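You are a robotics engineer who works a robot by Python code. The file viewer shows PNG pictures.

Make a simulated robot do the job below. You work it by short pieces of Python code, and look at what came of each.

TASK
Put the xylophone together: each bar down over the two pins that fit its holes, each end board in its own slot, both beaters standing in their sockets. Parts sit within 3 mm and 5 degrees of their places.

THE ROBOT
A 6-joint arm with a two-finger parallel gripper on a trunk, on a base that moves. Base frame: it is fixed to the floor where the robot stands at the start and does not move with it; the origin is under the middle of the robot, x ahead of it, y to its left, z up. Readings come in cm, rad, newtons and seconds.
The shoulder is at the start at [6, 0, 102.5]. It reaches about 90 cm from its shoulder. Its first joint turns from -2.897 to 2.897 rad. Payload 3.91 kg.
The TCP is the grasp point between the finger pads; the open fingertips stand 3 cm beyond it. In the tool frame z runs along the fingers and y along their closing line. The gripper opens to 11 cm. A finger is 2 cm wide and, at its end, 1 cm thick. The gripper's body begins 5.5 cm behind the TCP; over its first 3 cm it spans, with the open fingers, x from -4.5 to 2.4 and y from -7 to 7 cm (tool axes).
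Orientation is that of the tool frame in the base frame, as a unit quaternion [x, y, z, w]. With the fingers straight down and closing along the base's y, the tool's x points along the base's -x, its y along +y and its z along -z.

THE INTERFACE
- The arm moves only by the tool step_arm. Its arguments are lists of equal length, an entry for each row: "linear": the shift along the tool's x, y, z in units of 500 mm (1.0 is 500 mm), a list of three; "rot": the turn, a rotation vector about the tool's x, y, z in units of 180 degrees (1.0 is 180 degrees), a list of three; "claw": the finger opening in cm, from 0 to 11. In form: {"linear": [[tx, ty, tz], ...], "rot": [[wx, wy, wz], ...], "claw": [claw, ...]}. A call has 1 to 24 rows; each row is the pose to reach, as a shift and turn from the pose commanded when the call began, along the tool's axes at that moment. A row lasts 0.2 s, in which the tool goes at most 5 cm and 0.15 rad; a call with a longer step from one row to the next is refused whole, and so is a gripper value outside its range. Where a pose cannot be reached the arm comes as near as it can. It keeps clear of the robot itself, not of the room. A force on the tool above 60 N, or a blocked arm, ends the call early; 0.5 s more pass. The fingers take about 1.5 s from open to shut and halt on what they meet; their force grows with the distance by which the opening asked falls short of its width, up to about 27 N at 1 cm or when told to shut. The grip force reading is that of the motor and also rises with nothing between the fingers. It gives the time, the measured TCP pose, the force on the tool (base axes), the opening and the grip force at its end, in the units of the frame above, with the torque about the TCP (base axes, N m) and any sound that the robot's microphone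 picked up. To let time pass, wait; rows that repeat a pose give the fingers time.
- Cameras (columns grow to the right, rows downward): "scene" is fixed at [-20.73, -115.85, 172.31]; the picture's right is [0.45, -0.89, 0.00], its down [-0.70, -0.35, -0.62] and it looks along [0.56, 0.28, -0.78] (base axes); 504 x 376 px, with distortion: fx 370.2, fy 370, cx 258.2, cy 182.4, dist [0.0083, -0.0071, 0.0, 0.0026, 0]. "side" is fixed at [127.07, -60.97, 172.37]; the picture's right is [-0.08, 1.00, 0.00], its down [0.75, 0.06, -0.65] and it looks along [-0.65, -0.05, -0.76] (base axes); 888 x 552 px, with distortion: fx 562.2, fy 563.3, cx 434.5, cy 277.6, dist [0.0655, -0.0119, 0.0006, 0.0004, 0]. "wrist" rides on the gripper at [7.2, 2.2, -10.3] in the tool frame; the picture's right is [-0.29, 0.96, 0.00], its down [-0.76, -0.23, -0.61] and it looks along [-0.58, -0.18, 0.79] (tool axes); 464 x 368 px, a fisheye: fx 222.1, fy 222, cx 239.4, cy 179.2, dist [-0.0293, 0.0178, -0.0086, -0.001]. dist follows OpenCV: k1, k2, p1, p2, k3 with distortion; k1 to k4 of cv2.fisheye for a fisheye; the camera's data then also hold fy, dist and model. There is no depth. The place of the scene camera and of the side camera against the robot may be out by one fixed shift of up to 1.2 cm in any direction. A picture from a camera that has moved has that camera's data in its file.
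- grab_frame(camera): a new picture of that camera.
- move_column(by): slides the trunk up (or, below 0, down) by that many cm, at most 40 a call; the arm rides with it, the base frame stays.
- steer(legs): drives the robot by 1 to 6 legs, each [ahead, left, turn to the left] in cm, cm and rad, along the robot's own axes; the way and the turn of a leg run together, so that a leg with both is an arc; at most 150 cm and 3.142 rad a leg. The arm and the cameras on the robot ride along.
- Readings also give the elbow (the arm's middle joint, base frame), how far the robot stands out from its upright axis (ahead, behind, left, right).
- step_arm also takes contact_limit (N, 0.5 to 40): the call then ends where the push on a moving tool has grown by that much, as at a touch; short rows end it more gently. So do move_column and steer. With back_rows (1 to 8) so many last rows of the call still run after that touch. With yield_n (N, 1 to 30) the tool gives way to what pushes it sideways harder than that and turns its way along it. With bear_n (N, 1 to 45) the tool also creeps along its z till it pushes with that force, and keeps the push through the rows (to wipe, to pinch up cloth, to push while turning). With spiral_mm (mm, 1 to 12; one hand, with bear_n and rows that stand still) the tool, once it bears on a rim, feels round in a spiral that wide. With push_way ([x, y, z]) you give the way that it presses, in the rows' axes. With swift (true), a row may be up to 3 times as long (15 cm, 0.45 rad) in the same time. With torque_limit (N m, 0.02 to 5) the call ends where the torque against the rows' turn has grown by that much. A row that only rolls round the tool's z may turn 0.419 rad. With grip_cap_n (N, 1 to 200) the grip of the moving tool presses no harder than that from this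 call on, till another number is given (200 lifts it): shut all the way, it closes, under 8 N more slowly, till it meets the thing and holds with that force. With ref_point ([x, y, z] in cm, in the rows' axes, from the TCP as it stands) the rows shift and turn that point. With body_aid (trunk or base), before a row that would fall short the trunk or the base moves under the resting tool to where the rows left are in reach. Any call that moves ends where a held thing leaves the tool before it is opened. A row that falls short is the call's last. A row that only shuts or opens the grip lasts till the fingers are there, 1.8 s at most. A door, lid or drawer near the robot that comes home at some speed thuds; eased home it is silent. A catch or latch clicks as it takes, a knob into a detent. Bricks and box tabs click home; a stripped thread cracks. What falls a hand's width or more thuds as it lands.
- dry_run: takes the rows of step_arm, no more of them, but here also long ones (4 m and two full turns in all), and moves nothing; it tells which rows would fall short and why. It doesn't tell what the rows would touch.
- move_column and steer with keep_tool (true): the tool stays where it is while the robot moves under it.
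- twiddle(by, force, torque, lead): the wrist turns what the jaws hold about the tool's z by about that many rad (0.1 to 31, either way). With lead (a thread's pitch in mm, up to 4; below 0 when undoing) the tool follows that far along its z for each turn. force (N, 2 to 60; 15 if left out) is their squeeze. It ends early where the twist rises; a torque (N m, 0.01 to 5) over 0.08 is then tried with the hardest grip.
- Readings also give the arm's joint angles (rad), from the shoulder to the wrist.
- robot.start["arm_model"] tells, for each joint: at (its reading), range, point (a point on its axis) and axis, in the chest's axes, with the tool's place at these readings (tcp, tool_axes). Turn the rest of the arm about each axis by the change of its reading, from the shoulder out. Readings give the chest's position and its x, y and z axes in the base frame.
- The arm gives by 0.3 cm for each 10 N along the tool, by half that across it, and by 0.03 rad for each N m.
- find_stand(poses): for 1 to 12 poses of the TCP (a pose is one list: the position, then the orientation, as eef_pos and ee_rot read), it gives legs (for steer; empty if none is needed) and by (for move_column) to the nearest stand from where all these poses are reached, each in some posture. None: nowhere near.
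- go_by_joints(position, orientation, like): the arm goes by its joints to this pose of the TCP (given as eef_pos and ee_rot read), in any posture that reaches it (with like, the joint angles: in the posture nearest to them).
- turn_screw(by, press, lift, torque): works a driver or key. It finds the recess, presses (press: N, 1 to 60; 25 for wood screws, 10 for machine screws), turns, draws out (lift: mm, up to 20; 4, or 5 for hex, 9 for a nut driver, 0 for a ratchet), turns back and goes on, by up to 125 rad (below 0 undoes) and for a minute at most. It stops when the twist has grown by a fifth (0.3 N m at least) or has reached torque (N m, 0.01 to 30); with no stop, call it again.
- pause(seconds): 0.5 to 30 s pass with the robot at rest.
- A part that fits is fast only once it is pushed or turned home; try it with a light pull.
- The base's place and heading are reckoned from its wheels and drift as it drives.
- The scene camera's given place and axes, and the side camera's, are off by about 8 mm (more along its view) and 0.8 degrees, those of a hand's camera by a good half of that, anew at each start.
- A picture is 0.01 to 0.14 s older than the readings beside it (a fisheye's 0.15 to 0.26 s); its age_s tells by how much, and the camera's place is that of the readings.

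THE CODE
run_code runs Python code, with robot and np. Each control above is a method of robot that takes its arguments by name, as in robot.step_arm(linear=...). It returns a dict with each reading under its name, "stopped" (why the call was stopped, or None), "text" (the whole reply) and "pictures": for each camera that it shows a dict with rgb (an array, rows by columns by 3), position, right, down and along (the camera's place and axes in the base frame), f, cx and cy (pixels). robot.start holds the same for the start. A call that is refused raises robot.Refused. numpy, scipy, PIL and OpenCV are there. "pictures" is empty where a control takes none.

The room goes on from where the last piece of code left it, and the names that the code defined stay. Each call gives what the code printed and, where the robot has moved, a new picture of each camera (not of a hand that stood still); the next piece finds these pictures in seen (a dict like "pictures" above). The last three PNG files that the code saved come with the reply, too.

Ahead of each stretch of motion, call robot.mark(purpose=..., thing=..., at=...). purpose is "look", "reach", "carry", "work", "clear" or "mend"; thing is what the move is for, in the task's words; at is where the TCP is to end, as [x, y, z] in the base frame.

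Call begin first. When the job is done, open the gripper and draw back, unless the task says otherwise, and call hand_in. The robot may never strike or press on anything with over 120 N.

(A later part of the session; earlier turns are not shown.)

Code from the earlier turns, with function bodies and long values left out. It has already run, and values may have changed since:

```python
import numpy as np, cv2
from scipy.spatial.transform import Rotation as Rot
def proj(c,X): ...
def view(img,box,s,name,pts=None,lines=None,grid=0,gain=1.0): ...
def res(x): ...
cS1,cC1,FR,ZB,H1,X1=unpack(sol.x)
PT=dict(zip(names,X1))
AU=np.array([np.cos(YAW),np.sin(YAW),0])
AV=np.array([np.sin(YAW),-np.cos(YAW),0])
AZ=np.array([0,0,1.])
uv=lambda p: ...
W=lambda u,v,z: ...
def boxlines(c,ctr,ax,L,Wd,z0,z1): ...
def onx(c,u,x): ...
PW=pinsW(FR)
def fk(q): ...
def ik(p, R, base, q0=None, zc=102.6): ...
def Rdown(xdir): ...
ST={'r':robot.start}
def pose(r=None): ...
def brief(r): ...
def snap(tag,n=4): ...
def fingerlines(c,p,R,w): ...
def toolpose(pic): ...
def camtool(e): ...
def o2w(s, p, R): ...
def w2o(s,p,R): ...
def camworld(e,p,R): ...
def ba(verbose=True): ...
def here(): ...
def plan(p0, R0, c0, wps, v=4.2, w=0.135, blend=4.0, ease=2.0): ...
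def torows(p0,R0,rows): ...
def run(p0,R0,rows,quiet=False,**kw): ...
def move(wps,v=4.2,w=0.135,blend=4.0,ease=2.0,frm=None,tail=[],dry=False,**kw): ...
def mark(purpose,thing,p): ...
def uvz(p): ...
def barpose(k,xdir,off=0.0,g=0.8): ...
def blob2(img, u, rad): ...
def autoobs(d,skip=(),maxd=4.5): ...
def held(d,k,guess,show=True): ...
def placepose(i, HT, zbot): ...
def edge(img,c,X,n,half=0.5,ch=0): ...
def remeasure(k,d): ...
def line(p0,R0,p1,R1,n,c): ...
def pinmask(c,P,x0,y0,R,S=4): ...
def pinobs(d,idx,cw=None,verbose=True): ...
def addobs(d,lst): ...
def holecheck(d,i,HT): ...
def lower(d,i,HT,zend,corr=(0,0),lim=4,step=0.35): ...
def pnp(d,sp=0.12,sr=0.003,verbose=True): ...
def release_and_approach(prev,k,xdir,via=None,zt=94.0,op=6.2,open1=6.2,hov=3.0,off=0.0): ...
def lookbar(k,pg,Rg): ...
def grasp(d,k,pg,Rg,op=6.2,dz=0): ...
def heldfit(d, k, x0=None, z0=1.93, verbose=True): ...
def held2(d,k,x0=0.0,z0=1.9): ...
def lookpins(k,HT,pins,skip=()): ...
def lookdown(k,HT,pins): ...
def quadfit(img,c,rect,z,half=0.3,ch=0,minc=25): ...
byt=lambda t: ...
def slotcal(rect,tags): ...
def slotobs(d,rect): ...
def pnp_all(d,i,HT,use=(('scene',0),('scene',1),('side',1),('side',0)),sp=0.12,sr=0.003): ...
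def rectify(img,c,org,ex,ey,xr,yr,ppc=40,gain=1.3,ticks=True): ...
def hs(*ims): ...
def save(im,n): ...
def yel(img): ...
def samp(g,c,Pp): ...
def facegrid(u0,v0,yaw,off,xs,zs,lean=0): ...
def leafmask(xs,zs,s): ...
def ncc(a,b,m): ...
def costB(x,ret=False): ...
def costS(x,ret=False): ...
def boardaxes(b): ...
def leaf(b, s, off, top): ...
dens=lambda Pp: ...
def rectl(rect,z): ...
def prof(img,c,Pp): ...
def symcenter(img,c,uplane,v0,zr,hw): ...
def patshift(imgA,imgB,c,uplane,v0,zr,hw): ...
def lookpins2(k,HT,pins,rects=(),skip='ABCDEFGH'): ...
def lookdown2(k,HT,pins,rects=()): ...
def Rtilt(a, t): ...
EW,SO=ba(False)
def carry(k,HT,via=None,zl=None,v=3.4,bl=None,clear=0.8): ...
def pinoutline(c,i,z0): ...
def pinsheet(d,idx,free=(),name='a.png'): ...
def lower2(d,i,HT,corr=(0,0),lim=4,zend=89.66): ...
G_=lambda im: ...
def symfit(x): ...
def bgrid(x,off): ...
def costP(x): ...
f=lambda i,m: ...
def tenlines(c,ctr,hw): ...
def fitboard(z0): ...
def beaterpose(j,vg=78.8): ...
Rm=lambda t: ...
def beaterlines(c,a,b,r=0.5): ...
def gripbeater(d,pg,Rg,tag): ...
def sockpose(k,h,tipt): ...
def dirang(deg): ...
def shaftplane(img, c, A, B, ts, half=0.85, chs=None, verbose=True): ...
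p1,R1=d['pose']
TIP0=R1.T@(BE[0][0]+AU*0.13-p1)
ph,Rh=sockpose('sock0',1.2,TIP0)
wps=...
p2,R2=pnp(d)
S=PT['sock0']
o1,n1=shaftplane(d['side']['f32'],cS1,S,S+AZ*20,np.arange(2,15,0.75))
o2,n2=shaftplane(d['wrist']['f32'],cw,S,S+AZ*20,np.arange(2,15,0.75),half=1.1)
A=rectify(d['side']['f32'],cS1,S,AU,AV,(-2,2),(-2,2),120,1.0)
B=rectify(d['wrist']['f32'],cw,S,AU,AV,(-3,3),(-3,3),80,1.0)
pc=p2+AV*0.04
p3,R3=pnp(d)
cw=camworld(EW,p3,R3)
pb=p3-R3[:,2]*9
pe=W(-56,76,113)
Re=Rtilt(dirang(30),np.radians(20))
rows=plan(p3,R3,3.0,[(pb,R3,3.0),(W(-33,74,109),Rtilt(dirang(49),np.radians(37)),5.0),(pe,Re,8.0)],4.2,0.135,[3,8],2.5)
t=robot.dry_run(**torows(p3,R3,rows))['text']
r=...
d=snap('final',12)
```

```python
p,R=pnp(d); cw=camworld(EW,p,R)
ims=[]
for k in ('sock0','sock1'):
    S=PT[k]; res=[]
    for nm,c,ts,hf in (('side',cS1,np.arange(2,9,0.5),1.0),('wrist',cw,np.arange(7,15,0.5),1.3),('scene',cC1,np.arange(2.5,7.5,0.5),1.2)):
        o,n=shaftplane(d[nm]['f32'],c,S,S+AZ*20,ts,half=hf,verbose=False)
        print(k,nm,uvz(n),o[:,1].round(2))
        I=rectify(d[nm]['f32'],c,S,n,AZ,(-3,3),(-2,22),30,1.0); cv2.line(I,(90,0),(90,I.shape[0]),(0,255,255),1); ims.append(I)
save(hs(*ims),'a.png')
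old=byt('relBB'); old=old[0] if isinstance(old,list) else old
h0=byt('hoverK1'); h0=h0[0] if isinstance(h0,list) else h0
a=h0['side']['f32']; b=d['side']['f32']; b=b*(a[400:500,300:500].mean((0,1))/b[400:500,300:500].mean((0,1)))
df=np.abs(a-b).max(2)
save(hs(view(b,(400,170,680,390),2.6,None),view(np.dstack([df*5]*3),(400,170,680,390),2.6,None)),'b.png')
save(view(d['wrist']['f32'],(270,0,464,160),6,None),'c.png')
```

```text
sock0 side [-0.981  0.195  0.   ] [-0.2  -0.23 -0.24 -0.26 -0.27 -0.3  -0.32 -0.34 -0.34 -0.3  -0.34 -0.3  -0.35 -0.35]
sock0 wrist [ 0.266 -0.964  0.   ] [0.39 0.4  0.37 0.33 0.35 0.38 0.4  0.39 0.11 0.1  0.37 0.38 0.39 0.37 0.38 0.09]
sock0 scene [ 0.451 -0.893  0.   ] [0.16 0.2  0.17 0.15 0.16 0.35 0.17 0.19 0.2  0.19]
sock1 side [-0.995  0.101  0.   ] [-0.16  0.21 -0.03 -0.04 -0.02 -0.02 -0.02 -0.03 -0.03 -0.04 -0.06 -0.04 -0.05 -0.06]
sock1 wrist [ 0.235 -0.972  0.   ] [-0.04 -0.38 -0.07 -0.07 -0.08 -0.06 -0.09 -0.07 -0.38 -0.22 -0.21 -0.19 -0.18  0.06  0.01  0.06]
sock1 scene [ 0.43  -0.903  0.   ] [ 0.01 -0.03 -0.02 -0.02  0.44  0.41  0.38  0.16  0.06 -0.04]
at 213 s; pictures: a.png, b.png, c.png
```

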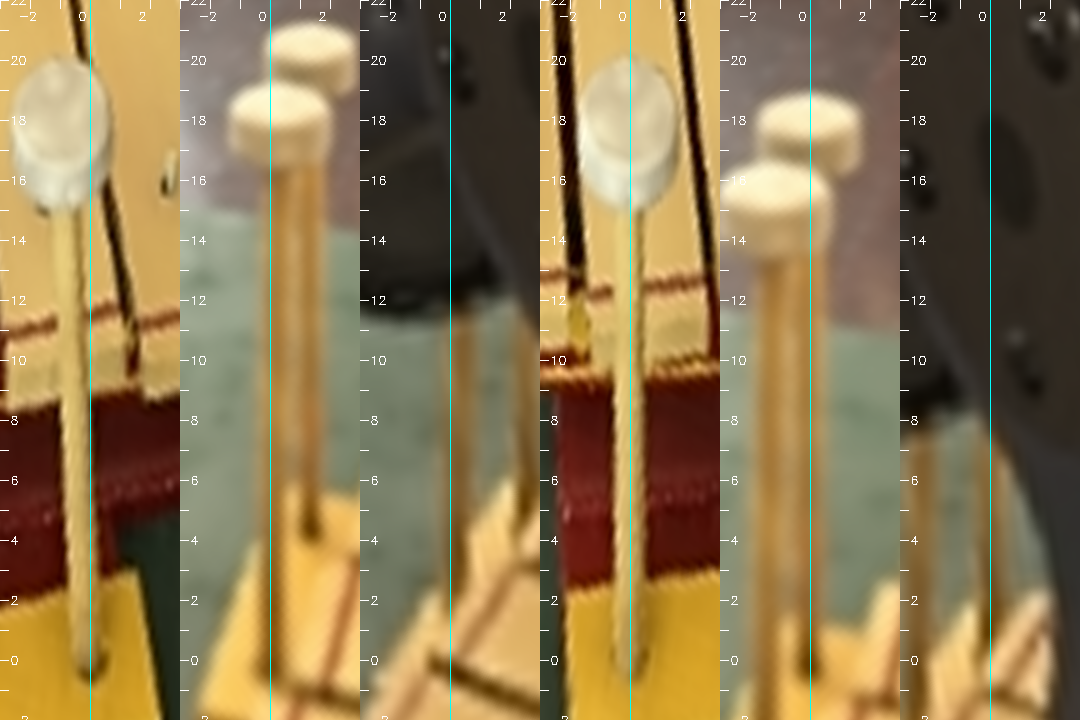

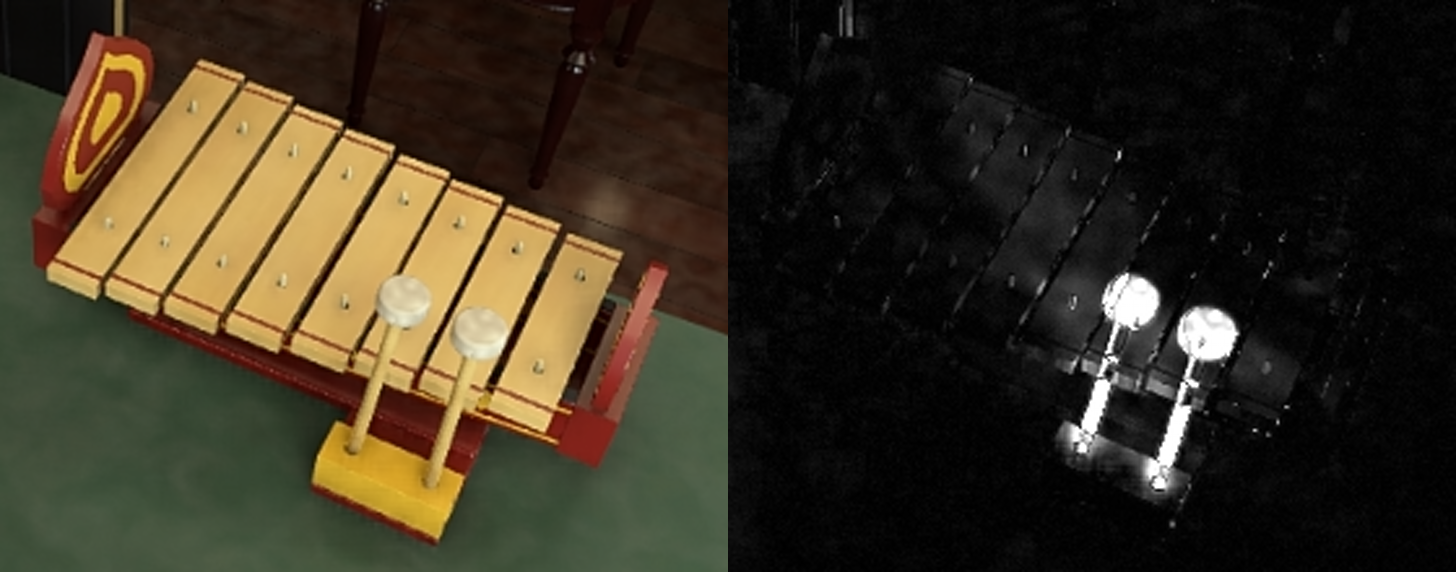

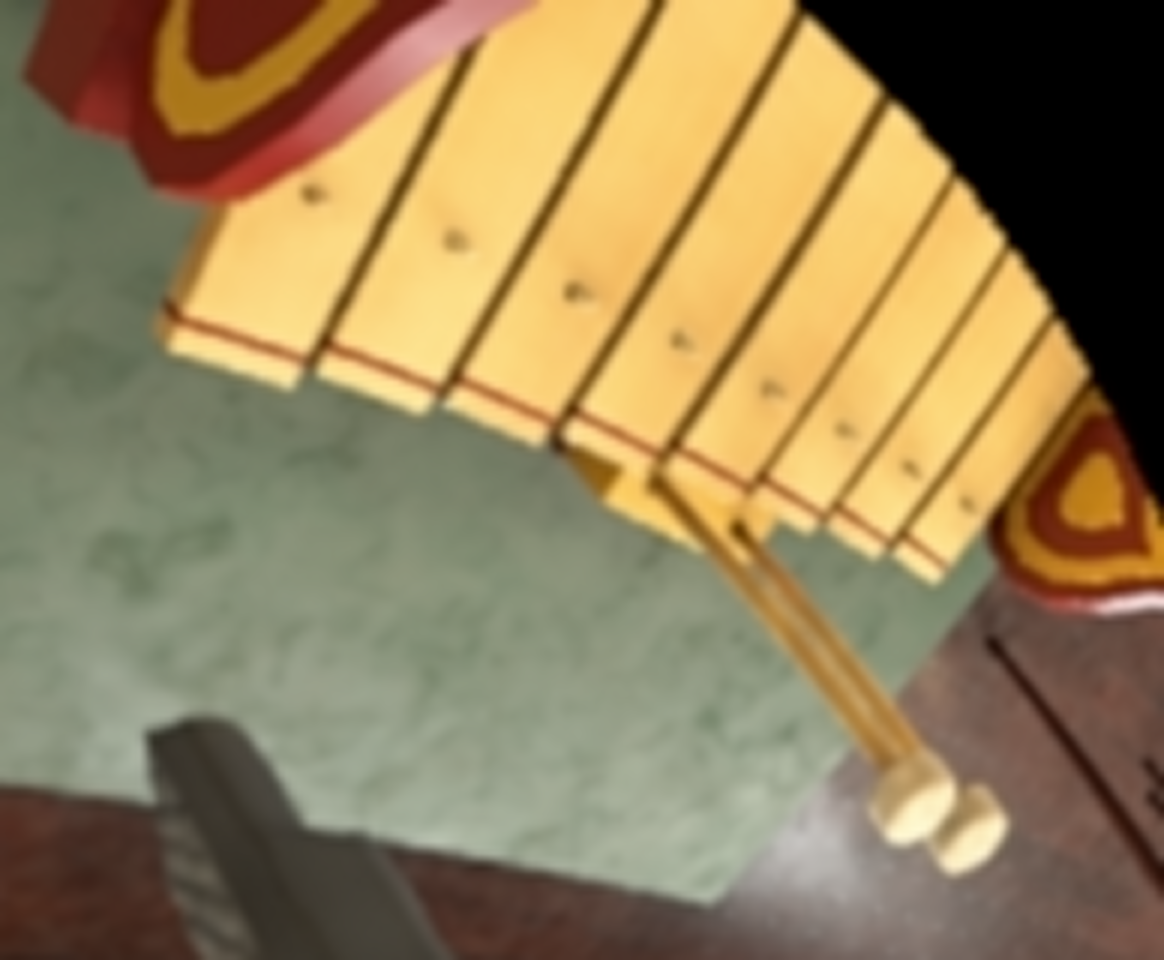

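```python
S=PT['sock0']
di=byt('inK0'); di=di[0] if isinstance(di,list) else di
o,n=shaftplane(di['side']['f32'],cS1,S,S+AZ*20,np.arange(1.5,9,0.5))
o,n=shaftplane(d['side']['f32'],cS1,S+AU*0.1,S+AU*1.04+AZ*20,np.arange(1.5,9,0.5))
Rn=Rtilt(dirang(5),np.pi/4); gp=np.r_[S[:2],92.5]-AU*0.15; pn=gp-Rn[:,2]*1.4; pb=pn-Rn[:,2]*7.5
print(uvz(pn),uvz(pb))
p,R=d['pose']
wps=[(W(-33,71,110),Rtilt(dirang(17),np.radians(36)),6.0),(pb-Rn[:,2]*4,Rn,4.2),(pb,Rn,4.0)]
rows=plan(p,R,8.0,wps,4.2,0.135,[10,2.5],2.5)
print(robot.dry_run(**torows(p,R,rows+[(pn,Rn,4.0)]))['text'])
q=np.array(ST['r']['joint angles'])
for a in rows[::2]+[rows[-1],(pn,Rn)]:
    q,e=ik(a[0],a[1],(-76,33.5),q0=q,zc=109.6); pts=fk(q)[2]; Rb=np.array([AV,AU,AZ]).T
    print(uvz(a[0]).round(1),'ftip',uvz(a[0]+a[1]@np.array([0,0,3])).round(1),'cam',uvz(a[0]+a[1]@np.array([7.2,2.2,-10.3])).round(1),q.round(2),round(e,2),'elb/wr',[uvz(Rb@pts[i]+W(-76,33.5,109.6)).round(0) for i in (3,5)])
```

```text
[-0.981  0.195  0.   ]
[[ 1.5   2.    2.5   3.    3.5   4.    4.5   5.    5.5   6.    6.5   7.    7.5   8.    8.5 ]
 [-0.12 -0.1  -0.14 -0.01 -0.01 -0.04  0.   -0.01 -0.02 -0.01 -0.03 -0.02 -0.04 -0.04 -0.03]
 [ 0.77  0.8   0.79  0.95  1.01  0.92  0.94  0.92  0.93  0.92  0.96  0.92  0.96  0.92  0.94]]
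[-0.991  0.127  0.047]
[[ 1.5   2.    2.5   3.    3.5   4.    4.5   5.    5.5   6.    6.5   7.    7.5   8.    8.5 ]
 [-0.03 -0.16 -0.01 -0.   -0.02 -0.   -0.   -0.02 -0.05 -0.04 -0.04 -0.02 -0.03 -0.02 -0.04]
 [ 1.01  0.76  0.96  0.97  0.99  0.98  1.04  1.    0.96  0.93  0.91  0.9   0.92  0.92  0.93]]
[-16.647  77.313  93.49 ] [-17.109  72.03   98.793]
every row is in reach
[-55.5  76.  113. ] ftip [-55.   76.9 110.1] cam [-58.7  65.9 120.1] [-0.51  0.19  0.    1.71  0.01  0.89 -0.01] 0.0 elb/wr [array([-74.,  43., 146.]), array([-59.,  70., 132.])]
[-49.5  74.7 112.2] ftip [-48.9  75.8 109.4] cam [-52.3  64.  118.6] [-0.69  0.24  0.    1.7  -0.14  0.79  0.31] 0.0 elb/wr [array([-72.,  44., 146.]), array([-53.,  67., 131.])]
[-42.   73.  111.2] ftip [-41.4  74.4 108.6] cam [-44.1  61.6 116.5] [-0.9   0.33  0.    1.64 -0.38  0.74  0.74] 0.0 elb/wr [array([-69.,  45., 145.]), array([-46.,  64., 129.])]
[-34.5  71.5 109.6] ftip [-34.   73.1 107.1] cam [-35.9  59.6 113.9] [-1.07  0.48  0.    1.52 -0.61  0.77  1.12] 0.0 elb/wr [array([-64.,  46., 143.]), array([-38.,  60., 126.])]
[-27.3  70.4 106.9] ftip [-26.9  72.2 104.6] cam [-27.8  58.1 110.3] [-1.19  0.68  0.    1.34 -0.76  0.86  1.41] 0.0 elb/wr [array([-57.,  47., 140.]), array([-30.,  58., 123.])]
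[-20.5  69.6 103.3] ftip [-20.2  71.6 101.1] cam [-19.9  57.1 105.9] [-1.28  0.9   0.    1.09 -0.85  0.99  1.57] 0.0 elb/wr [array([-50.,  47., 135.]), array([-22.,  56., 118.])]
[-17.2  71.5  99.3] ftip [-17.   73.6  97.2] cam [-16.   59.  101.5] [-1.27  1.07  0.    0.9  -0.87  1.02  1.61] 0.0 elb/wr [array([-47.,  48., 130.]), array([-18.,  57., 114.])]
[-17.1  72.   98.8] ftip [-16.9  74.1  96.7] cam [-16.   59.5 101. ] [-1.27  1.08  0.    0.89 -0.88  1.01  1.61] 0.0 elb/wr [array([-47.,  49., 129.]), array([-18.,  58., 113.])]
[-16.6  77.3  93.5] ftip [-16.5  79.4  91.4] cam [-15.5  64.8  95.7] [-1.19  1.23  0.    0.77 -0.89  0.95  1.57] 0.0 elb/wr [array([-45.,  52., 125.]), array([-18.,  63., 108.])]
at 213 s; pictures: scene, wrist, side
```

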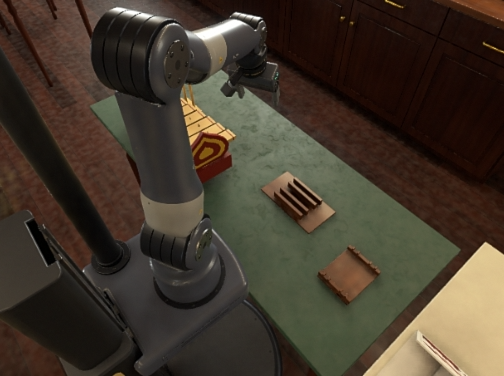

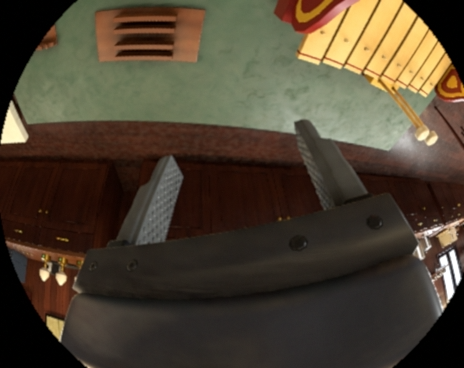

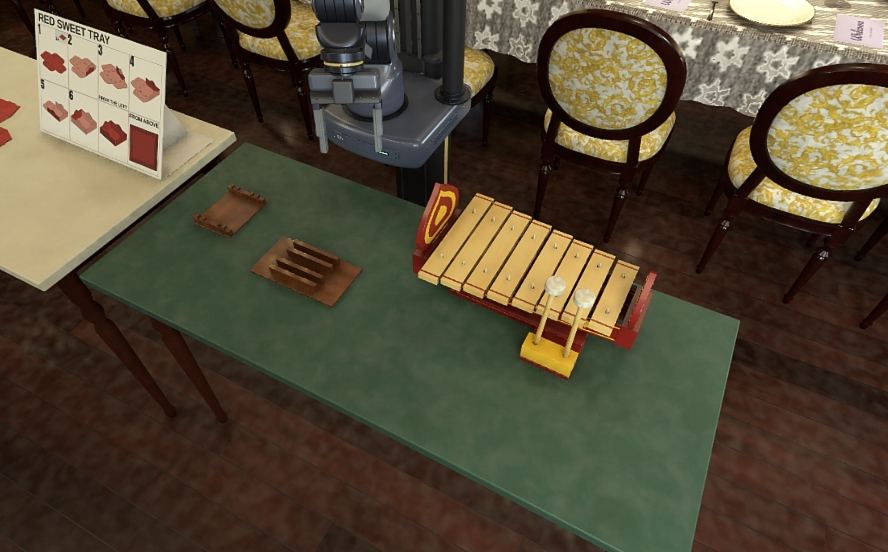

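```python
mark('mend','beater',pn)
r=run(p,R,rows)
d=snap('preN',8); p2,R2=pnp(d); print(uvz(p2-pb),np.degrees(Rot.from_matrix(Rn@R2.T).as_rotvec()))
cw=camworld(EW,p2,R2); S1=PT['sock1']
L0=(S+AU*0.11-AV*0.01,S+AU*1.06-AV*0.09+AZ*20); L1=(S1+AU*0.02,S1+AU*0.02+AZ*20)
o,n=shaftplane(d['wrist']['f32'],cw,*L0,np.arange(5,14,0.75),half=1.1)
o,n=shaftplane(d['wrist']['f32'],cw,*L1,np.arange(5,14,0.75),half=1.1)
save(view(d['wrist']['f32'],(100,0,380,260),4,None,lines=beaterlines(cw,*L0,0.48)+beaterlines(cw,*L1,0.48)+fingerlines(cw,p2,R2,4.0),pts=list(proj(cw,np.array(PW)+AZ*0.62))),'a.png')
save(view(d['side']['f32'],(490,190,640,380),5,None,lines=fingerlines(cS1,p2,R2,4.0)),'b.png')
```

```text
14 rows
{'stopped': None, 'time': 216.6, 'eef_pos': [58.53, -44.67, 98.88], 'ee_rot': [0.16, 0.909, -0.066, 0.379], 'ft_force': [0.0, -0.6, -0.7], 'moment': [0.0, 0.0, 0.02], 'grip_width': 4.08, 'gripper_force': 0.1}
['joint angles: [-1.26, 1.094, 0.0, 0.864, -0.874, 1.03, 1.6]', "joints allow a turn about the tool's z of: [1.396, -4.538]"]
[ 0.199  0.049 -0.069] [-0.103  0.316  0.026]
[ 0.999 -0.009 -0.047]
[[ 5.    5.75  6.5   7.25  8.    8.75  9.5  10.25 11.   11.75 12.5  13.25]
 [ 0.    0.01  0.02  0.03  0.    0.01  0.02  0.03  0.02  0.03  0.03  0.03]
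 [ 0.82  0.87  0.86  0.89  0.91  0.9   0.84  1.08  1.06  1.06  1.07  1.06]]
[ 0.962 -0.274 -0.   ]
[[ 5.    5.75  6.5   7.25  8.    8.75  9.5  10.25 11.   11.75 12.5  13.25]
 [ 0.06  0.05  0.05  0.05  0.04  0.04  0.04  0.05  0.06  0.06  0.06  0.06]
 [ 0.85  0.86  0.85  0.87  0.88  0.87  0.84  1.07  1.07  1.07  1.05  1.05]]
at 217 s; pictures: scene, wrist, side, a.png, b.png
```

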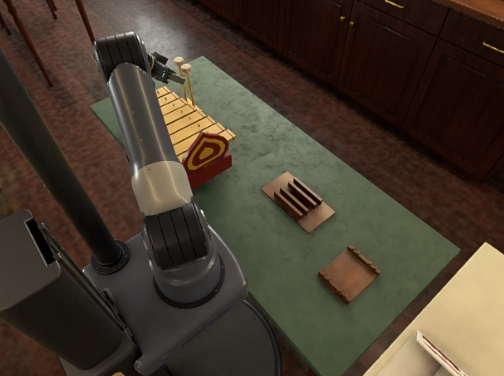

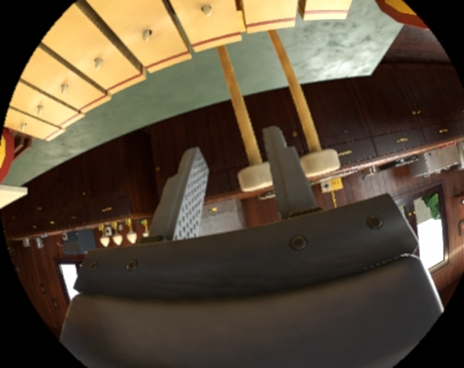

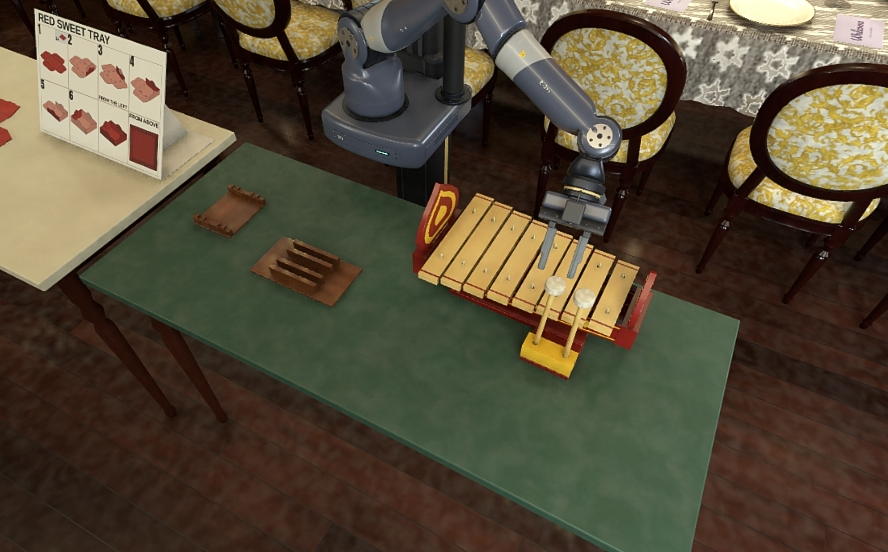

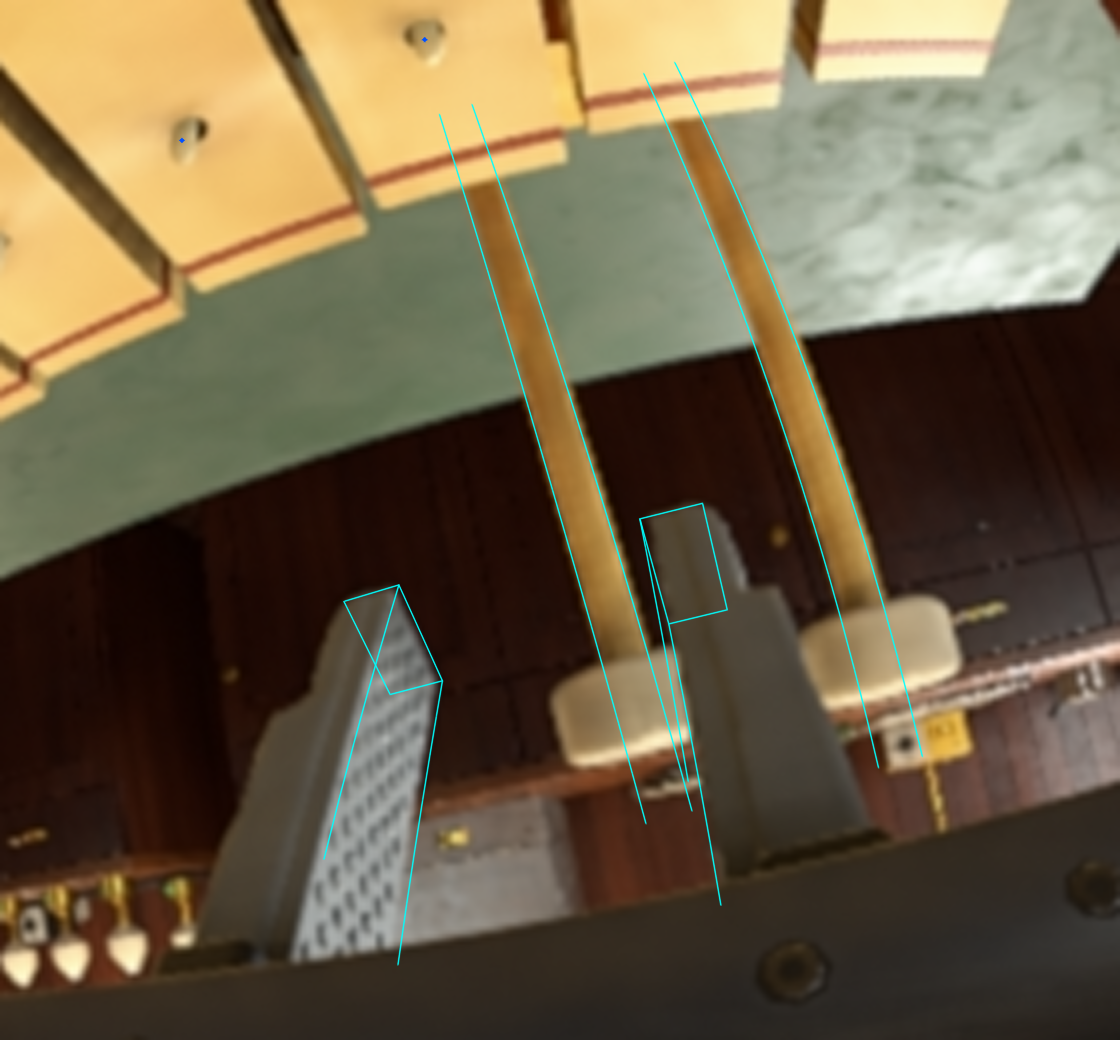

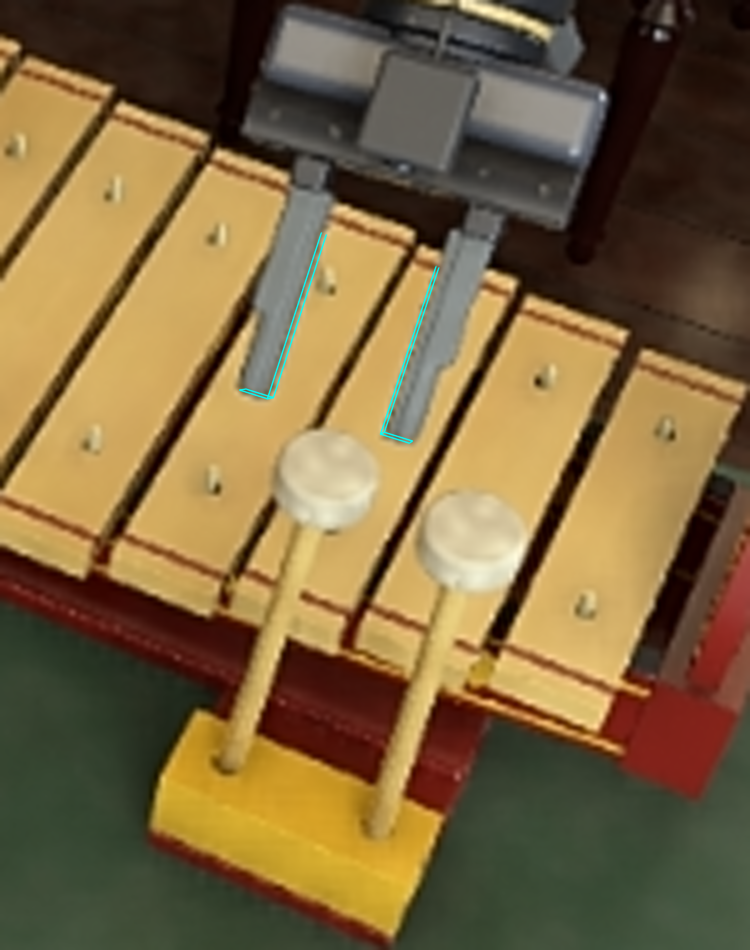

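```python
rows=plan(p2,R2,4.0,[(pn,R2,3.4)],1.4,0.1,2,2)
r=run(p2,R2,rows,contact_limit=3)
d=snap('atN',8); p3,R3=pnp(d); print(uvz(p3-pn))
cw=camworld(EW,p3,R3)
o,n=shaftplane(d['wrist']['f32'],cw,*L0,np.arange(5,11.5,0.75),half=1.1)
o,n=shaftplane(d['wrist']['f32'],cw,*L1,np.arange(5,14,0.75),half=1.1)
X=L0[0]+(L0[1]-L0[0])*12.05/20; print('shaft in tool',R3.T@(X-p3),'upright place in tool',R3.T@(S-AU*0.06+AZ*12.05-p3))
save(view(d['wrist']['f32'],(100,0,380,260),4,None,lines=beaterlines(cw,*L0,0.48)+beaterlines(cw,*L1,0.48)+fingerlines(cw,p3,R3,3.4),pts=list(proj(cw,np.array(PW)+AZ*0.62))),'a.png')
save(hs(view(d['side']['f32'],(490,210,640,380),5,None,lines=fingerlines(cS1,p3,R3,3.4)),view(d['scene']['f32'],(140,40,220,125),10,None)),'b.png')
```

```text
8 rows
{'stopped': None, 'time': 220.0, 'eef_pos': [63.29, -46.44, 93.57], 'ee_rot': [0.16, 0.91, -0.067, 0.378], 'ft_force': [0.2, 0.6, -0.4], 'moment': [0.02, 0.02, -0.02], 'grip_width': 3.36, 'gripper_force': 0.1}
['joint angles: [-1.183, 1.237, 0.0, 0.742, -0.885, 0.967, 1.566]', "joints allow a turn about the tool's z of: [1.396, -4.538]"]
[-0.005 -0.074 -0.031]
[ 0.998  0.029 -0.047]
[[ 5.    5.75  6.5   7.25  8.    8.75  9.5  10.25 11.  ]
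 [-0.06 -0.07 -0.07 -0.07 -0.07 -0.07 -0.07 -0.07 -0.07]
 [ 0.89  0.87  0.87  0.9   0.87  1.02  1.03  1.02  1.01]]
[ 0.936 -0.353 -0.   ]
[[ 5.    5.75  6.5   7.25  8.    8.75  9.5  10.25 11.   11.75 12.5  13.25]
 [-0.04 -0.04 -0.05 -0.04 -0.04 -0.05 -0.05 -0.05 -0.05 -0.05 -0.04 -0.04]
 [ 0.89  0.89  0.89  0.9   0.9   1.02  1.02  1.02  1.02  1.01  1.    0.99]]
shaft in tool [-0.064  0.832  1.452] upright place in tool [-0.061  0.088  1.447]
at 220 s; pictures: scene, wrist, side, a.png, b.png
```

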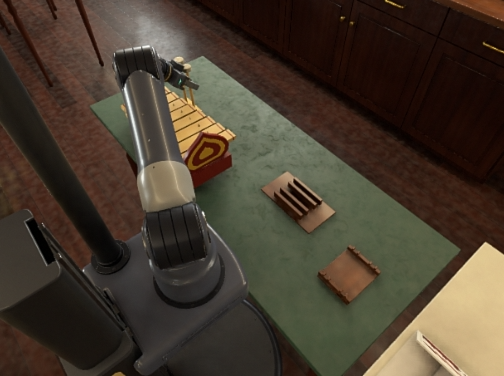

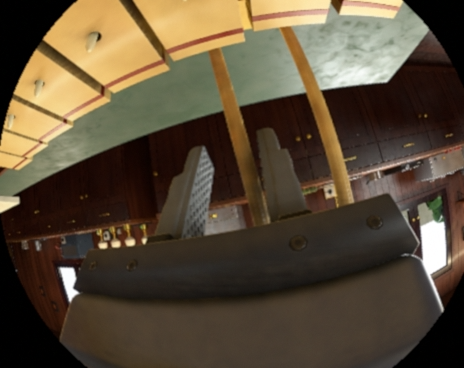

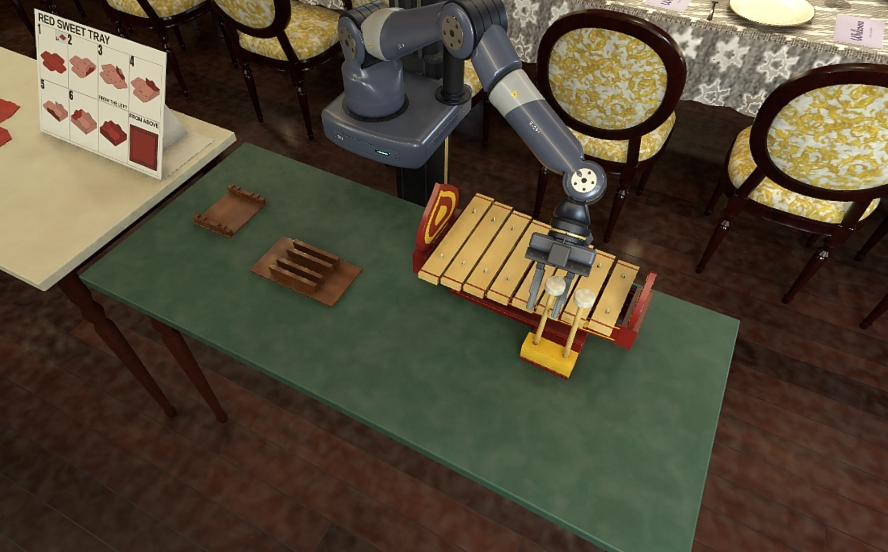

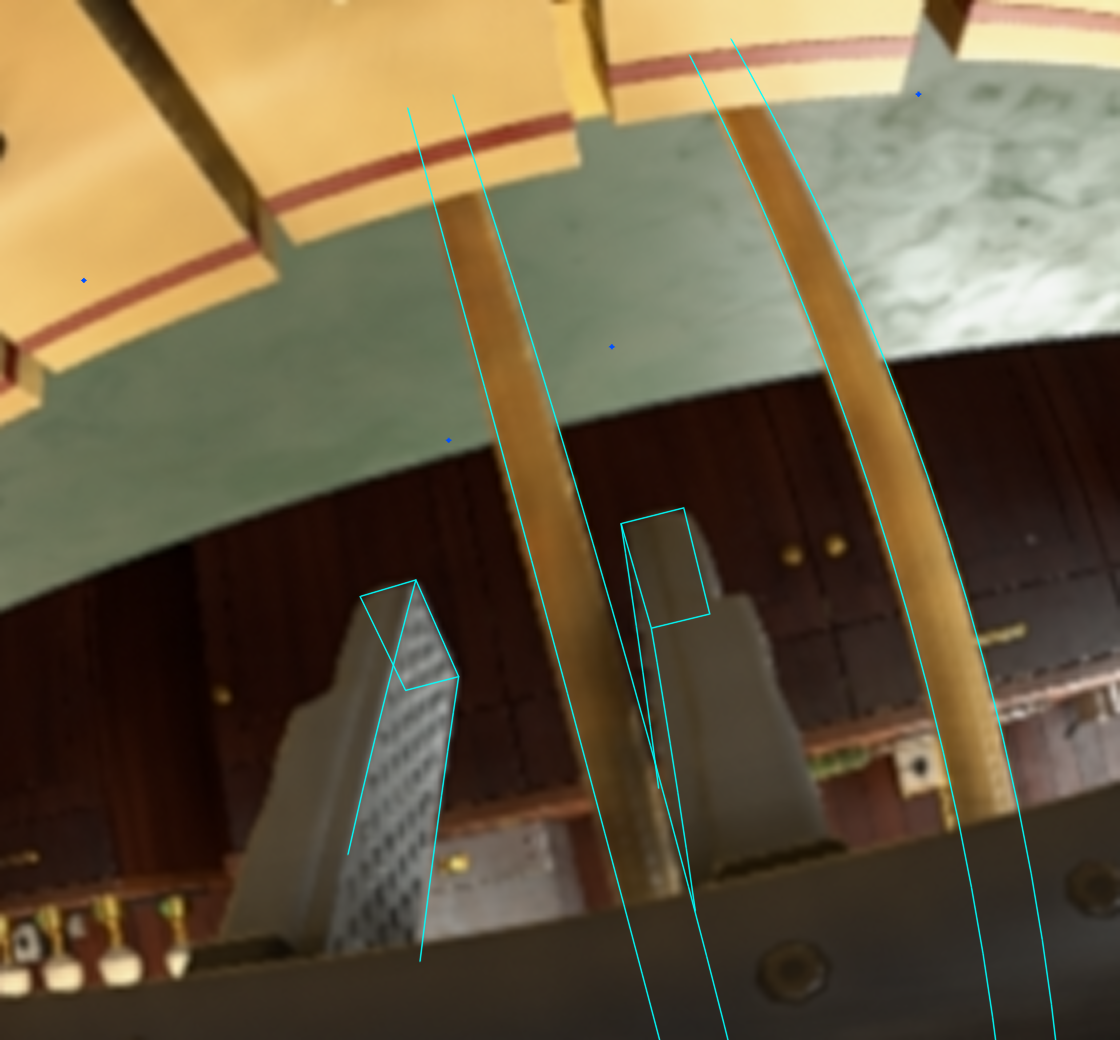

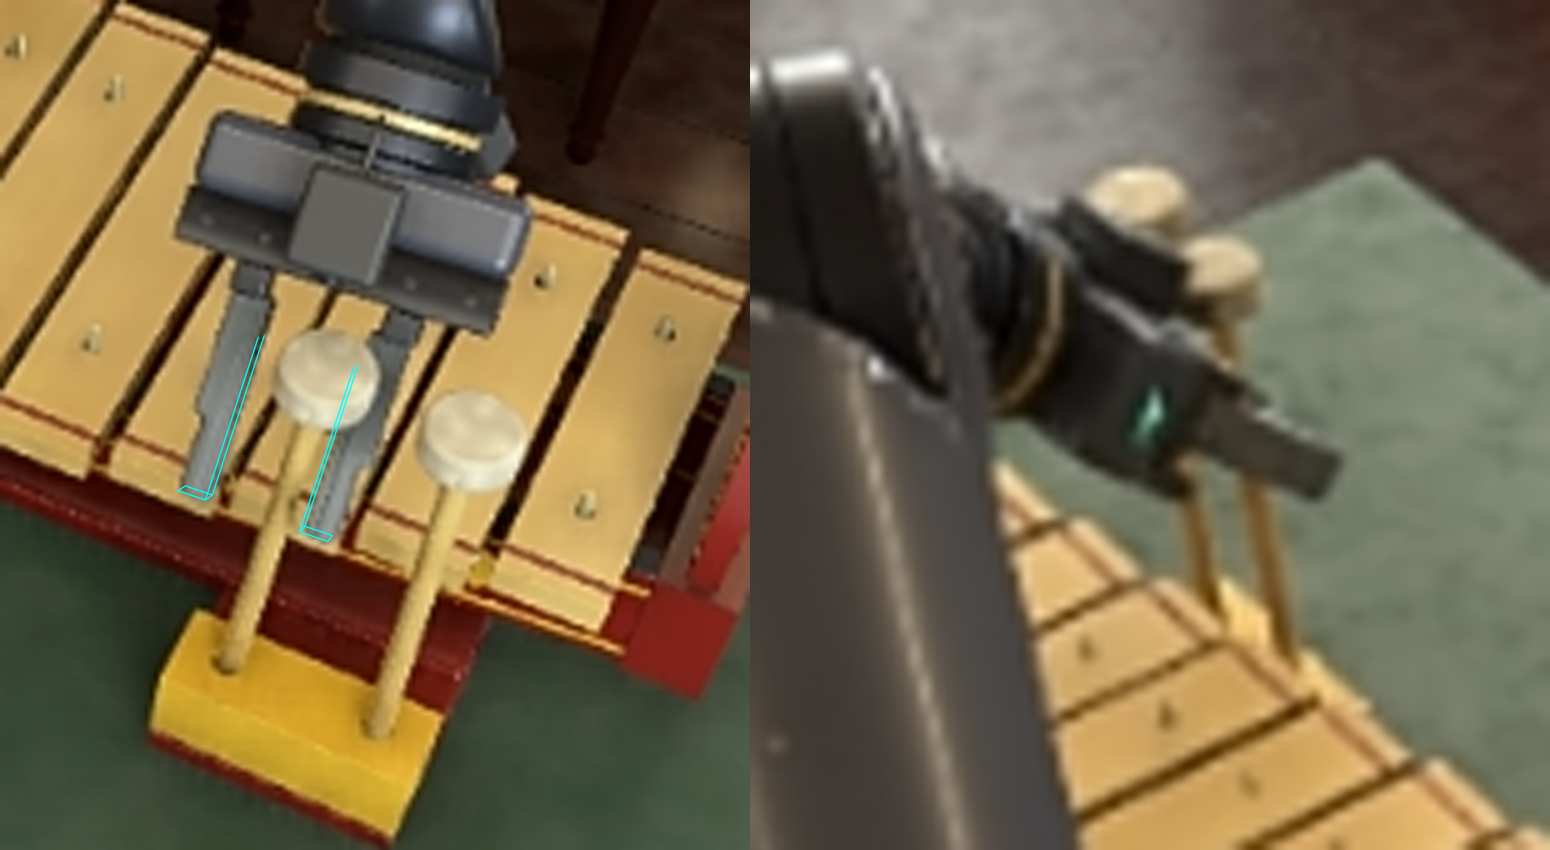

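```python
mark('mend','beater',p3)
r=run(p3,R3,[(p3,R3,c) for c in (2.92,2.6,2.28,1.95,1.62,1.28)])
def leans(d,hs_=(7.5,11.5)):
    p,R=pnp(d); cw=camworld(EW,p,R); ims=[]
    for k in ('sock0','sock1'):
        S=PT[k]
        for nm,c,ts,hf in (('side',cS1,np.arange(3,9,0.75),1.0),('wrist',cw,np.arange(5,11,0.75),1.1),('scene',cC1,np.arange(2.5,9,0.75),1.2)):
            o,n=shaftplane(d[nm]['f32'],c,S,S+AZ*20,ts,half=hf,verbose=False)
            print(k,nm,uvz(n),o[:,1].round(2))
            I=rectify(d[nm]['f32'],c,S,n,AZ,(-3,3),(-2,22),30,1.0); cv2.line(I,(90,0),(90,I.shape[0]),(0,255,255),1); ims.append(I)
    save(hs(*ims),'a.png')
d=snap('cageN',8); leans(d)
save(view(d['wrist']['f32'],(100,0,380,260),3,None),'b.png')
```

```text
6 rows
{'stopped': None, 'time': 221.9, 'eef_pos': [63.32, -46.46, 93.53], 'ee_rot': [0.16, 0.908, -0.067, 0.381], 'ft_force': [0.3, 0.1, -0.5], 'moment': [0.01, 0.04, 0.0], 'grip_width': 1.28, 'gripper_force': 0.1}
['mean force: [-0.04, 0.1, 0.07]', 'joint angles: [-1.183, 1.237, 0.0, 0.744, -0.892, 0.963, 1.573]', "joints allow a turn about the tool's z of: [1.396, -4.538]"]
sock0 side [-0.981  0.195  0.   ] [0.   0.04 0.04 0.04 0.04 0.03 0.04 0.02]
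sock0 wrist [ 0.996  0.09  -0.   ] [-0.21 -0.23 -0.22 -0.24 -0.23 -0.27 -0.27 -0.28]
sock0 scene [ 0.451 -0.893  0.   ] [0.02 0.05 0.11 0.14 0.03 0.04 0.01 0.   0.  ]
sock1 side [-0.995  0.101  0.   ] [-0.03 -0.04 -0.02 -0.02 -0.03 -0.05 -0.04 -0.05]
sock1 wrist [ 0.935 -0.354 -0.   ] [-0.09 -0.09 -0.09 -0.09 -0.08 -0.08 -0.08 -0.08]
sock1 scene [ 0.43  -0.903  0.   ] [ 0.01  0.04  0.02  0.03  0.13 -0.03 -0.42 -0.27  0.23]
at 222 s; pictures: scene, wrist, side, a.png, b.png
```

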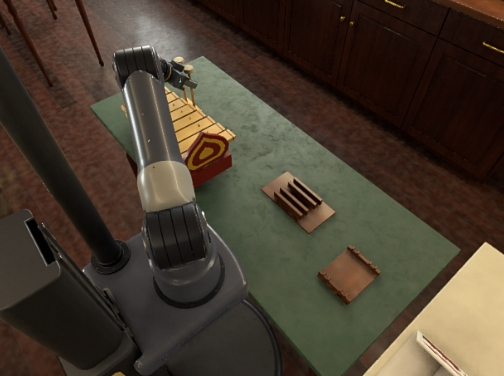

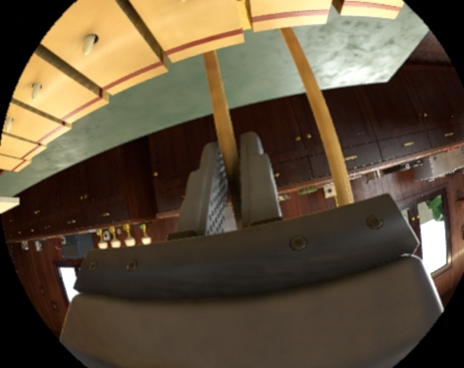

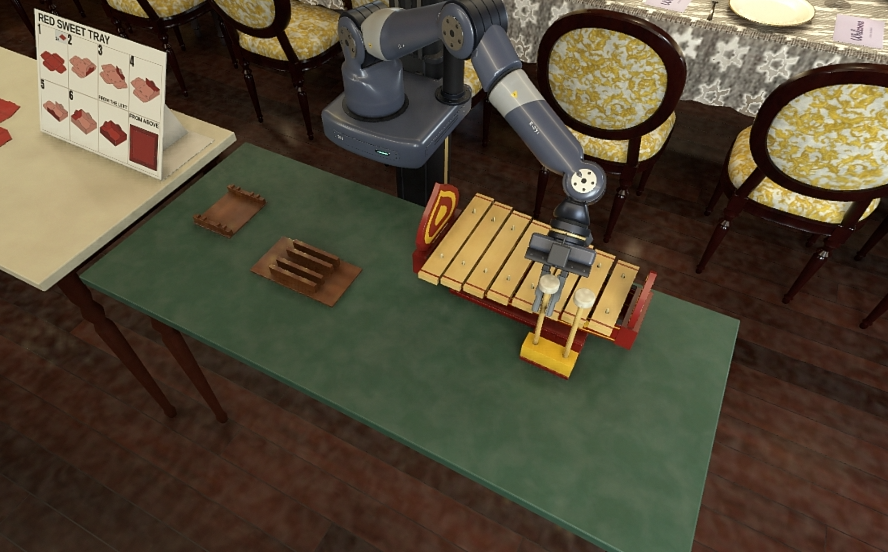

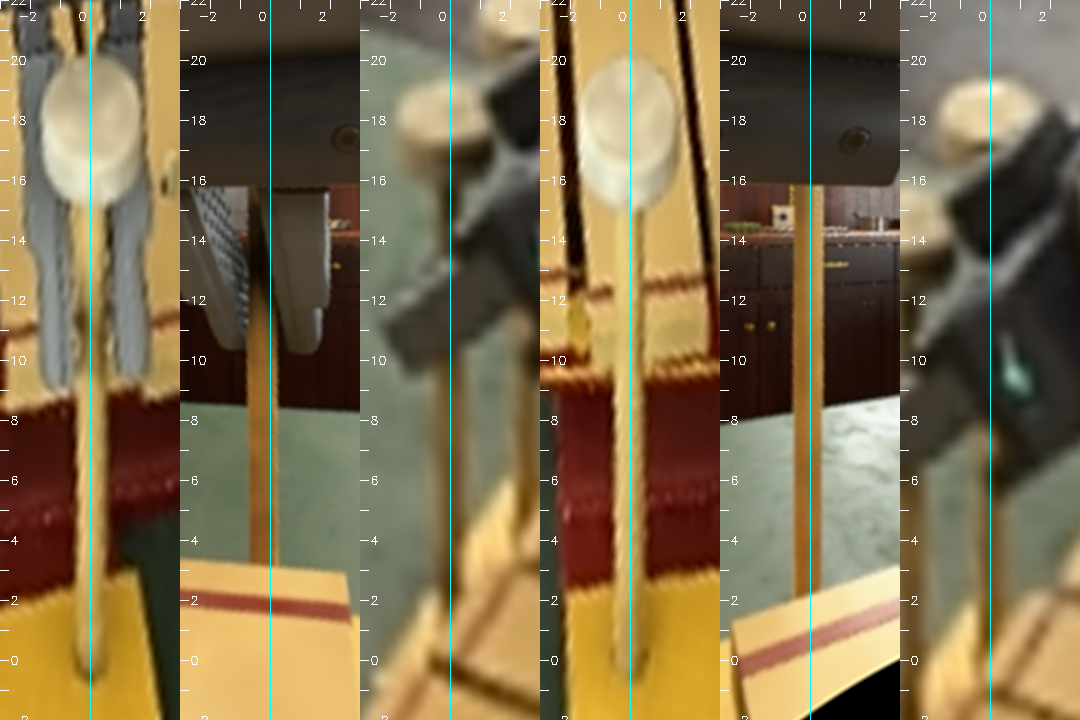

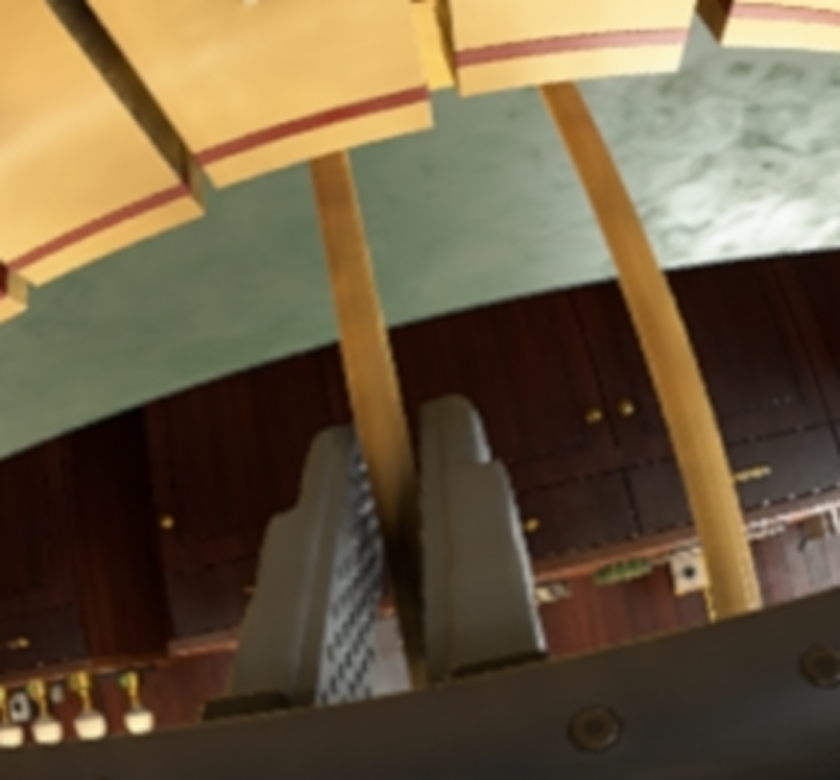

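```python
d2=snap('cageN2',8); leans(d2)
d3=snap('cageN3',8)
print(np.abs(d2['wrist']['f32']-d3['wrist']['f32'])[50:140,190:250].mean(), np.abs(d2['wrist']['f32']-d['wrist']['f32'])[50:140,190:250].mean())
```

```text
sock0 side [-0.981  0.195  0.   ] [-0.    0.03  0.03  0.03  0.03  0.02  0.03  0.01]
sock0 wrist [ 0.996  0.09  -0.   ] [-0.21 -0.23 -0.22 -0.24 -0.23 -0.27 -0.27 -0.28]
sock0 scene [ 0.451 -0.893  0.   ] [0.02 0.05 0.11 0.13 0.02 0.04 0.01 0.01 0.  ]
sock1 side [-0.995  0.101  0.   ] [-0.03 -0.04 -0.02 -0.02 -0.03 -0.05 -0.04 -0.05]
sock1 wrist [ 0.935 -0.354 -0.   ] [-0.09 -0.09 -0.09 -0.09 -0.08 -0.08 -0.08 -0.08]
sock1 scene [ 0.43  -0.903  0.   ] [ 0.01  0.04  0.02  0.02  0.13 -0.03 -0.42 -0.27  0.23]
1.2574768 0.7219676
at 222 s; pictures: a.png
```

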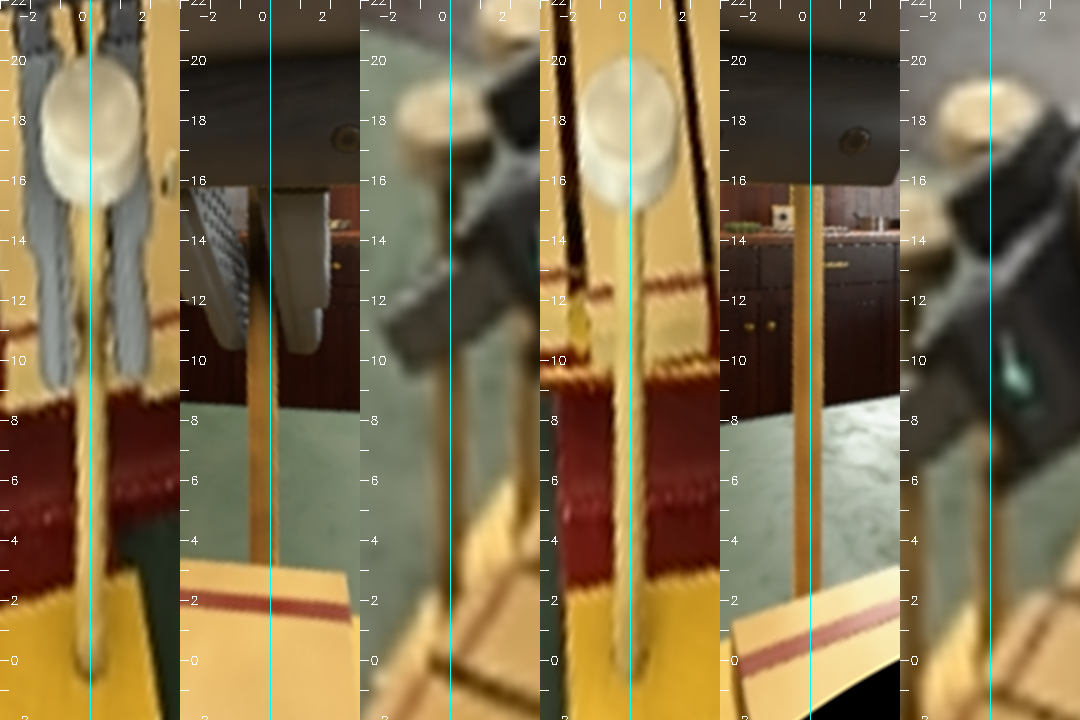

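```python
mark('clear','beater',p3-R3[:,2]*11)
r=run(p3,R3,[(p3,R3,c) for c in (1.6,1.95,2.4,3.0,3.6)])
d=snap('openN',8); leans(d)
```

```text
5 rows
{'stopped': None, 'time': 223.7, 'eef_pos': [63.4, -46.5, 93.65], 'ee_rot': [0.16, 0.909, -0.068, 0.379], 'ft_force': [-0.6, 0.0, -1.0], 'moment': [0.0, 0.02, 0.01], 'grip_width': 3.58, 'gripper_force': 0.1}
['mean force: [-0.06, -0.07, -0.05]', 'joint angles: [-1.183, 1.237, 0.0, 0.74, -0.883, 0.965, 1.564]', "joints allow a turn about the tool's z of: [1.396, -4.538]"]
sock0 side [-0.981  0.195  0.   ] [-0.29 -0.3  -0.33 -0.29 -0.24 -0.35 -0.39 -0.02]
sock0 wrist [ 0.995  0.101 -0.   ] [ 0.29  0.3   0.35  0.07 -0.05  0.25  0.02 -0.2 ]
sock0 scene [ 0.451 -0.893  0.   ] [ 0.18  0.2   0.18  0.31  0.3   0.26  0.24  0.23 -0.  ]
sock1 side [-0.995  0.101  0.   ] [-0.03 -0.04 -0.02 -0.02 -0.03 -0.04 -0.04 -0.05]
sock1 wrist [ 0.937 -0.348 -0.   ] [-0.02 -0.02 -0.02 -0.01 -0.02 -0.02 -0.01 -0.02]
sock1 scene [ 0.43  -0.903  0.   ] [ 0.01 -0.01  0.    0.03  0.1   0.27 -0.42  0.31  0.23]
at 224 s; pictures: scene, wrist, side, a.png
```

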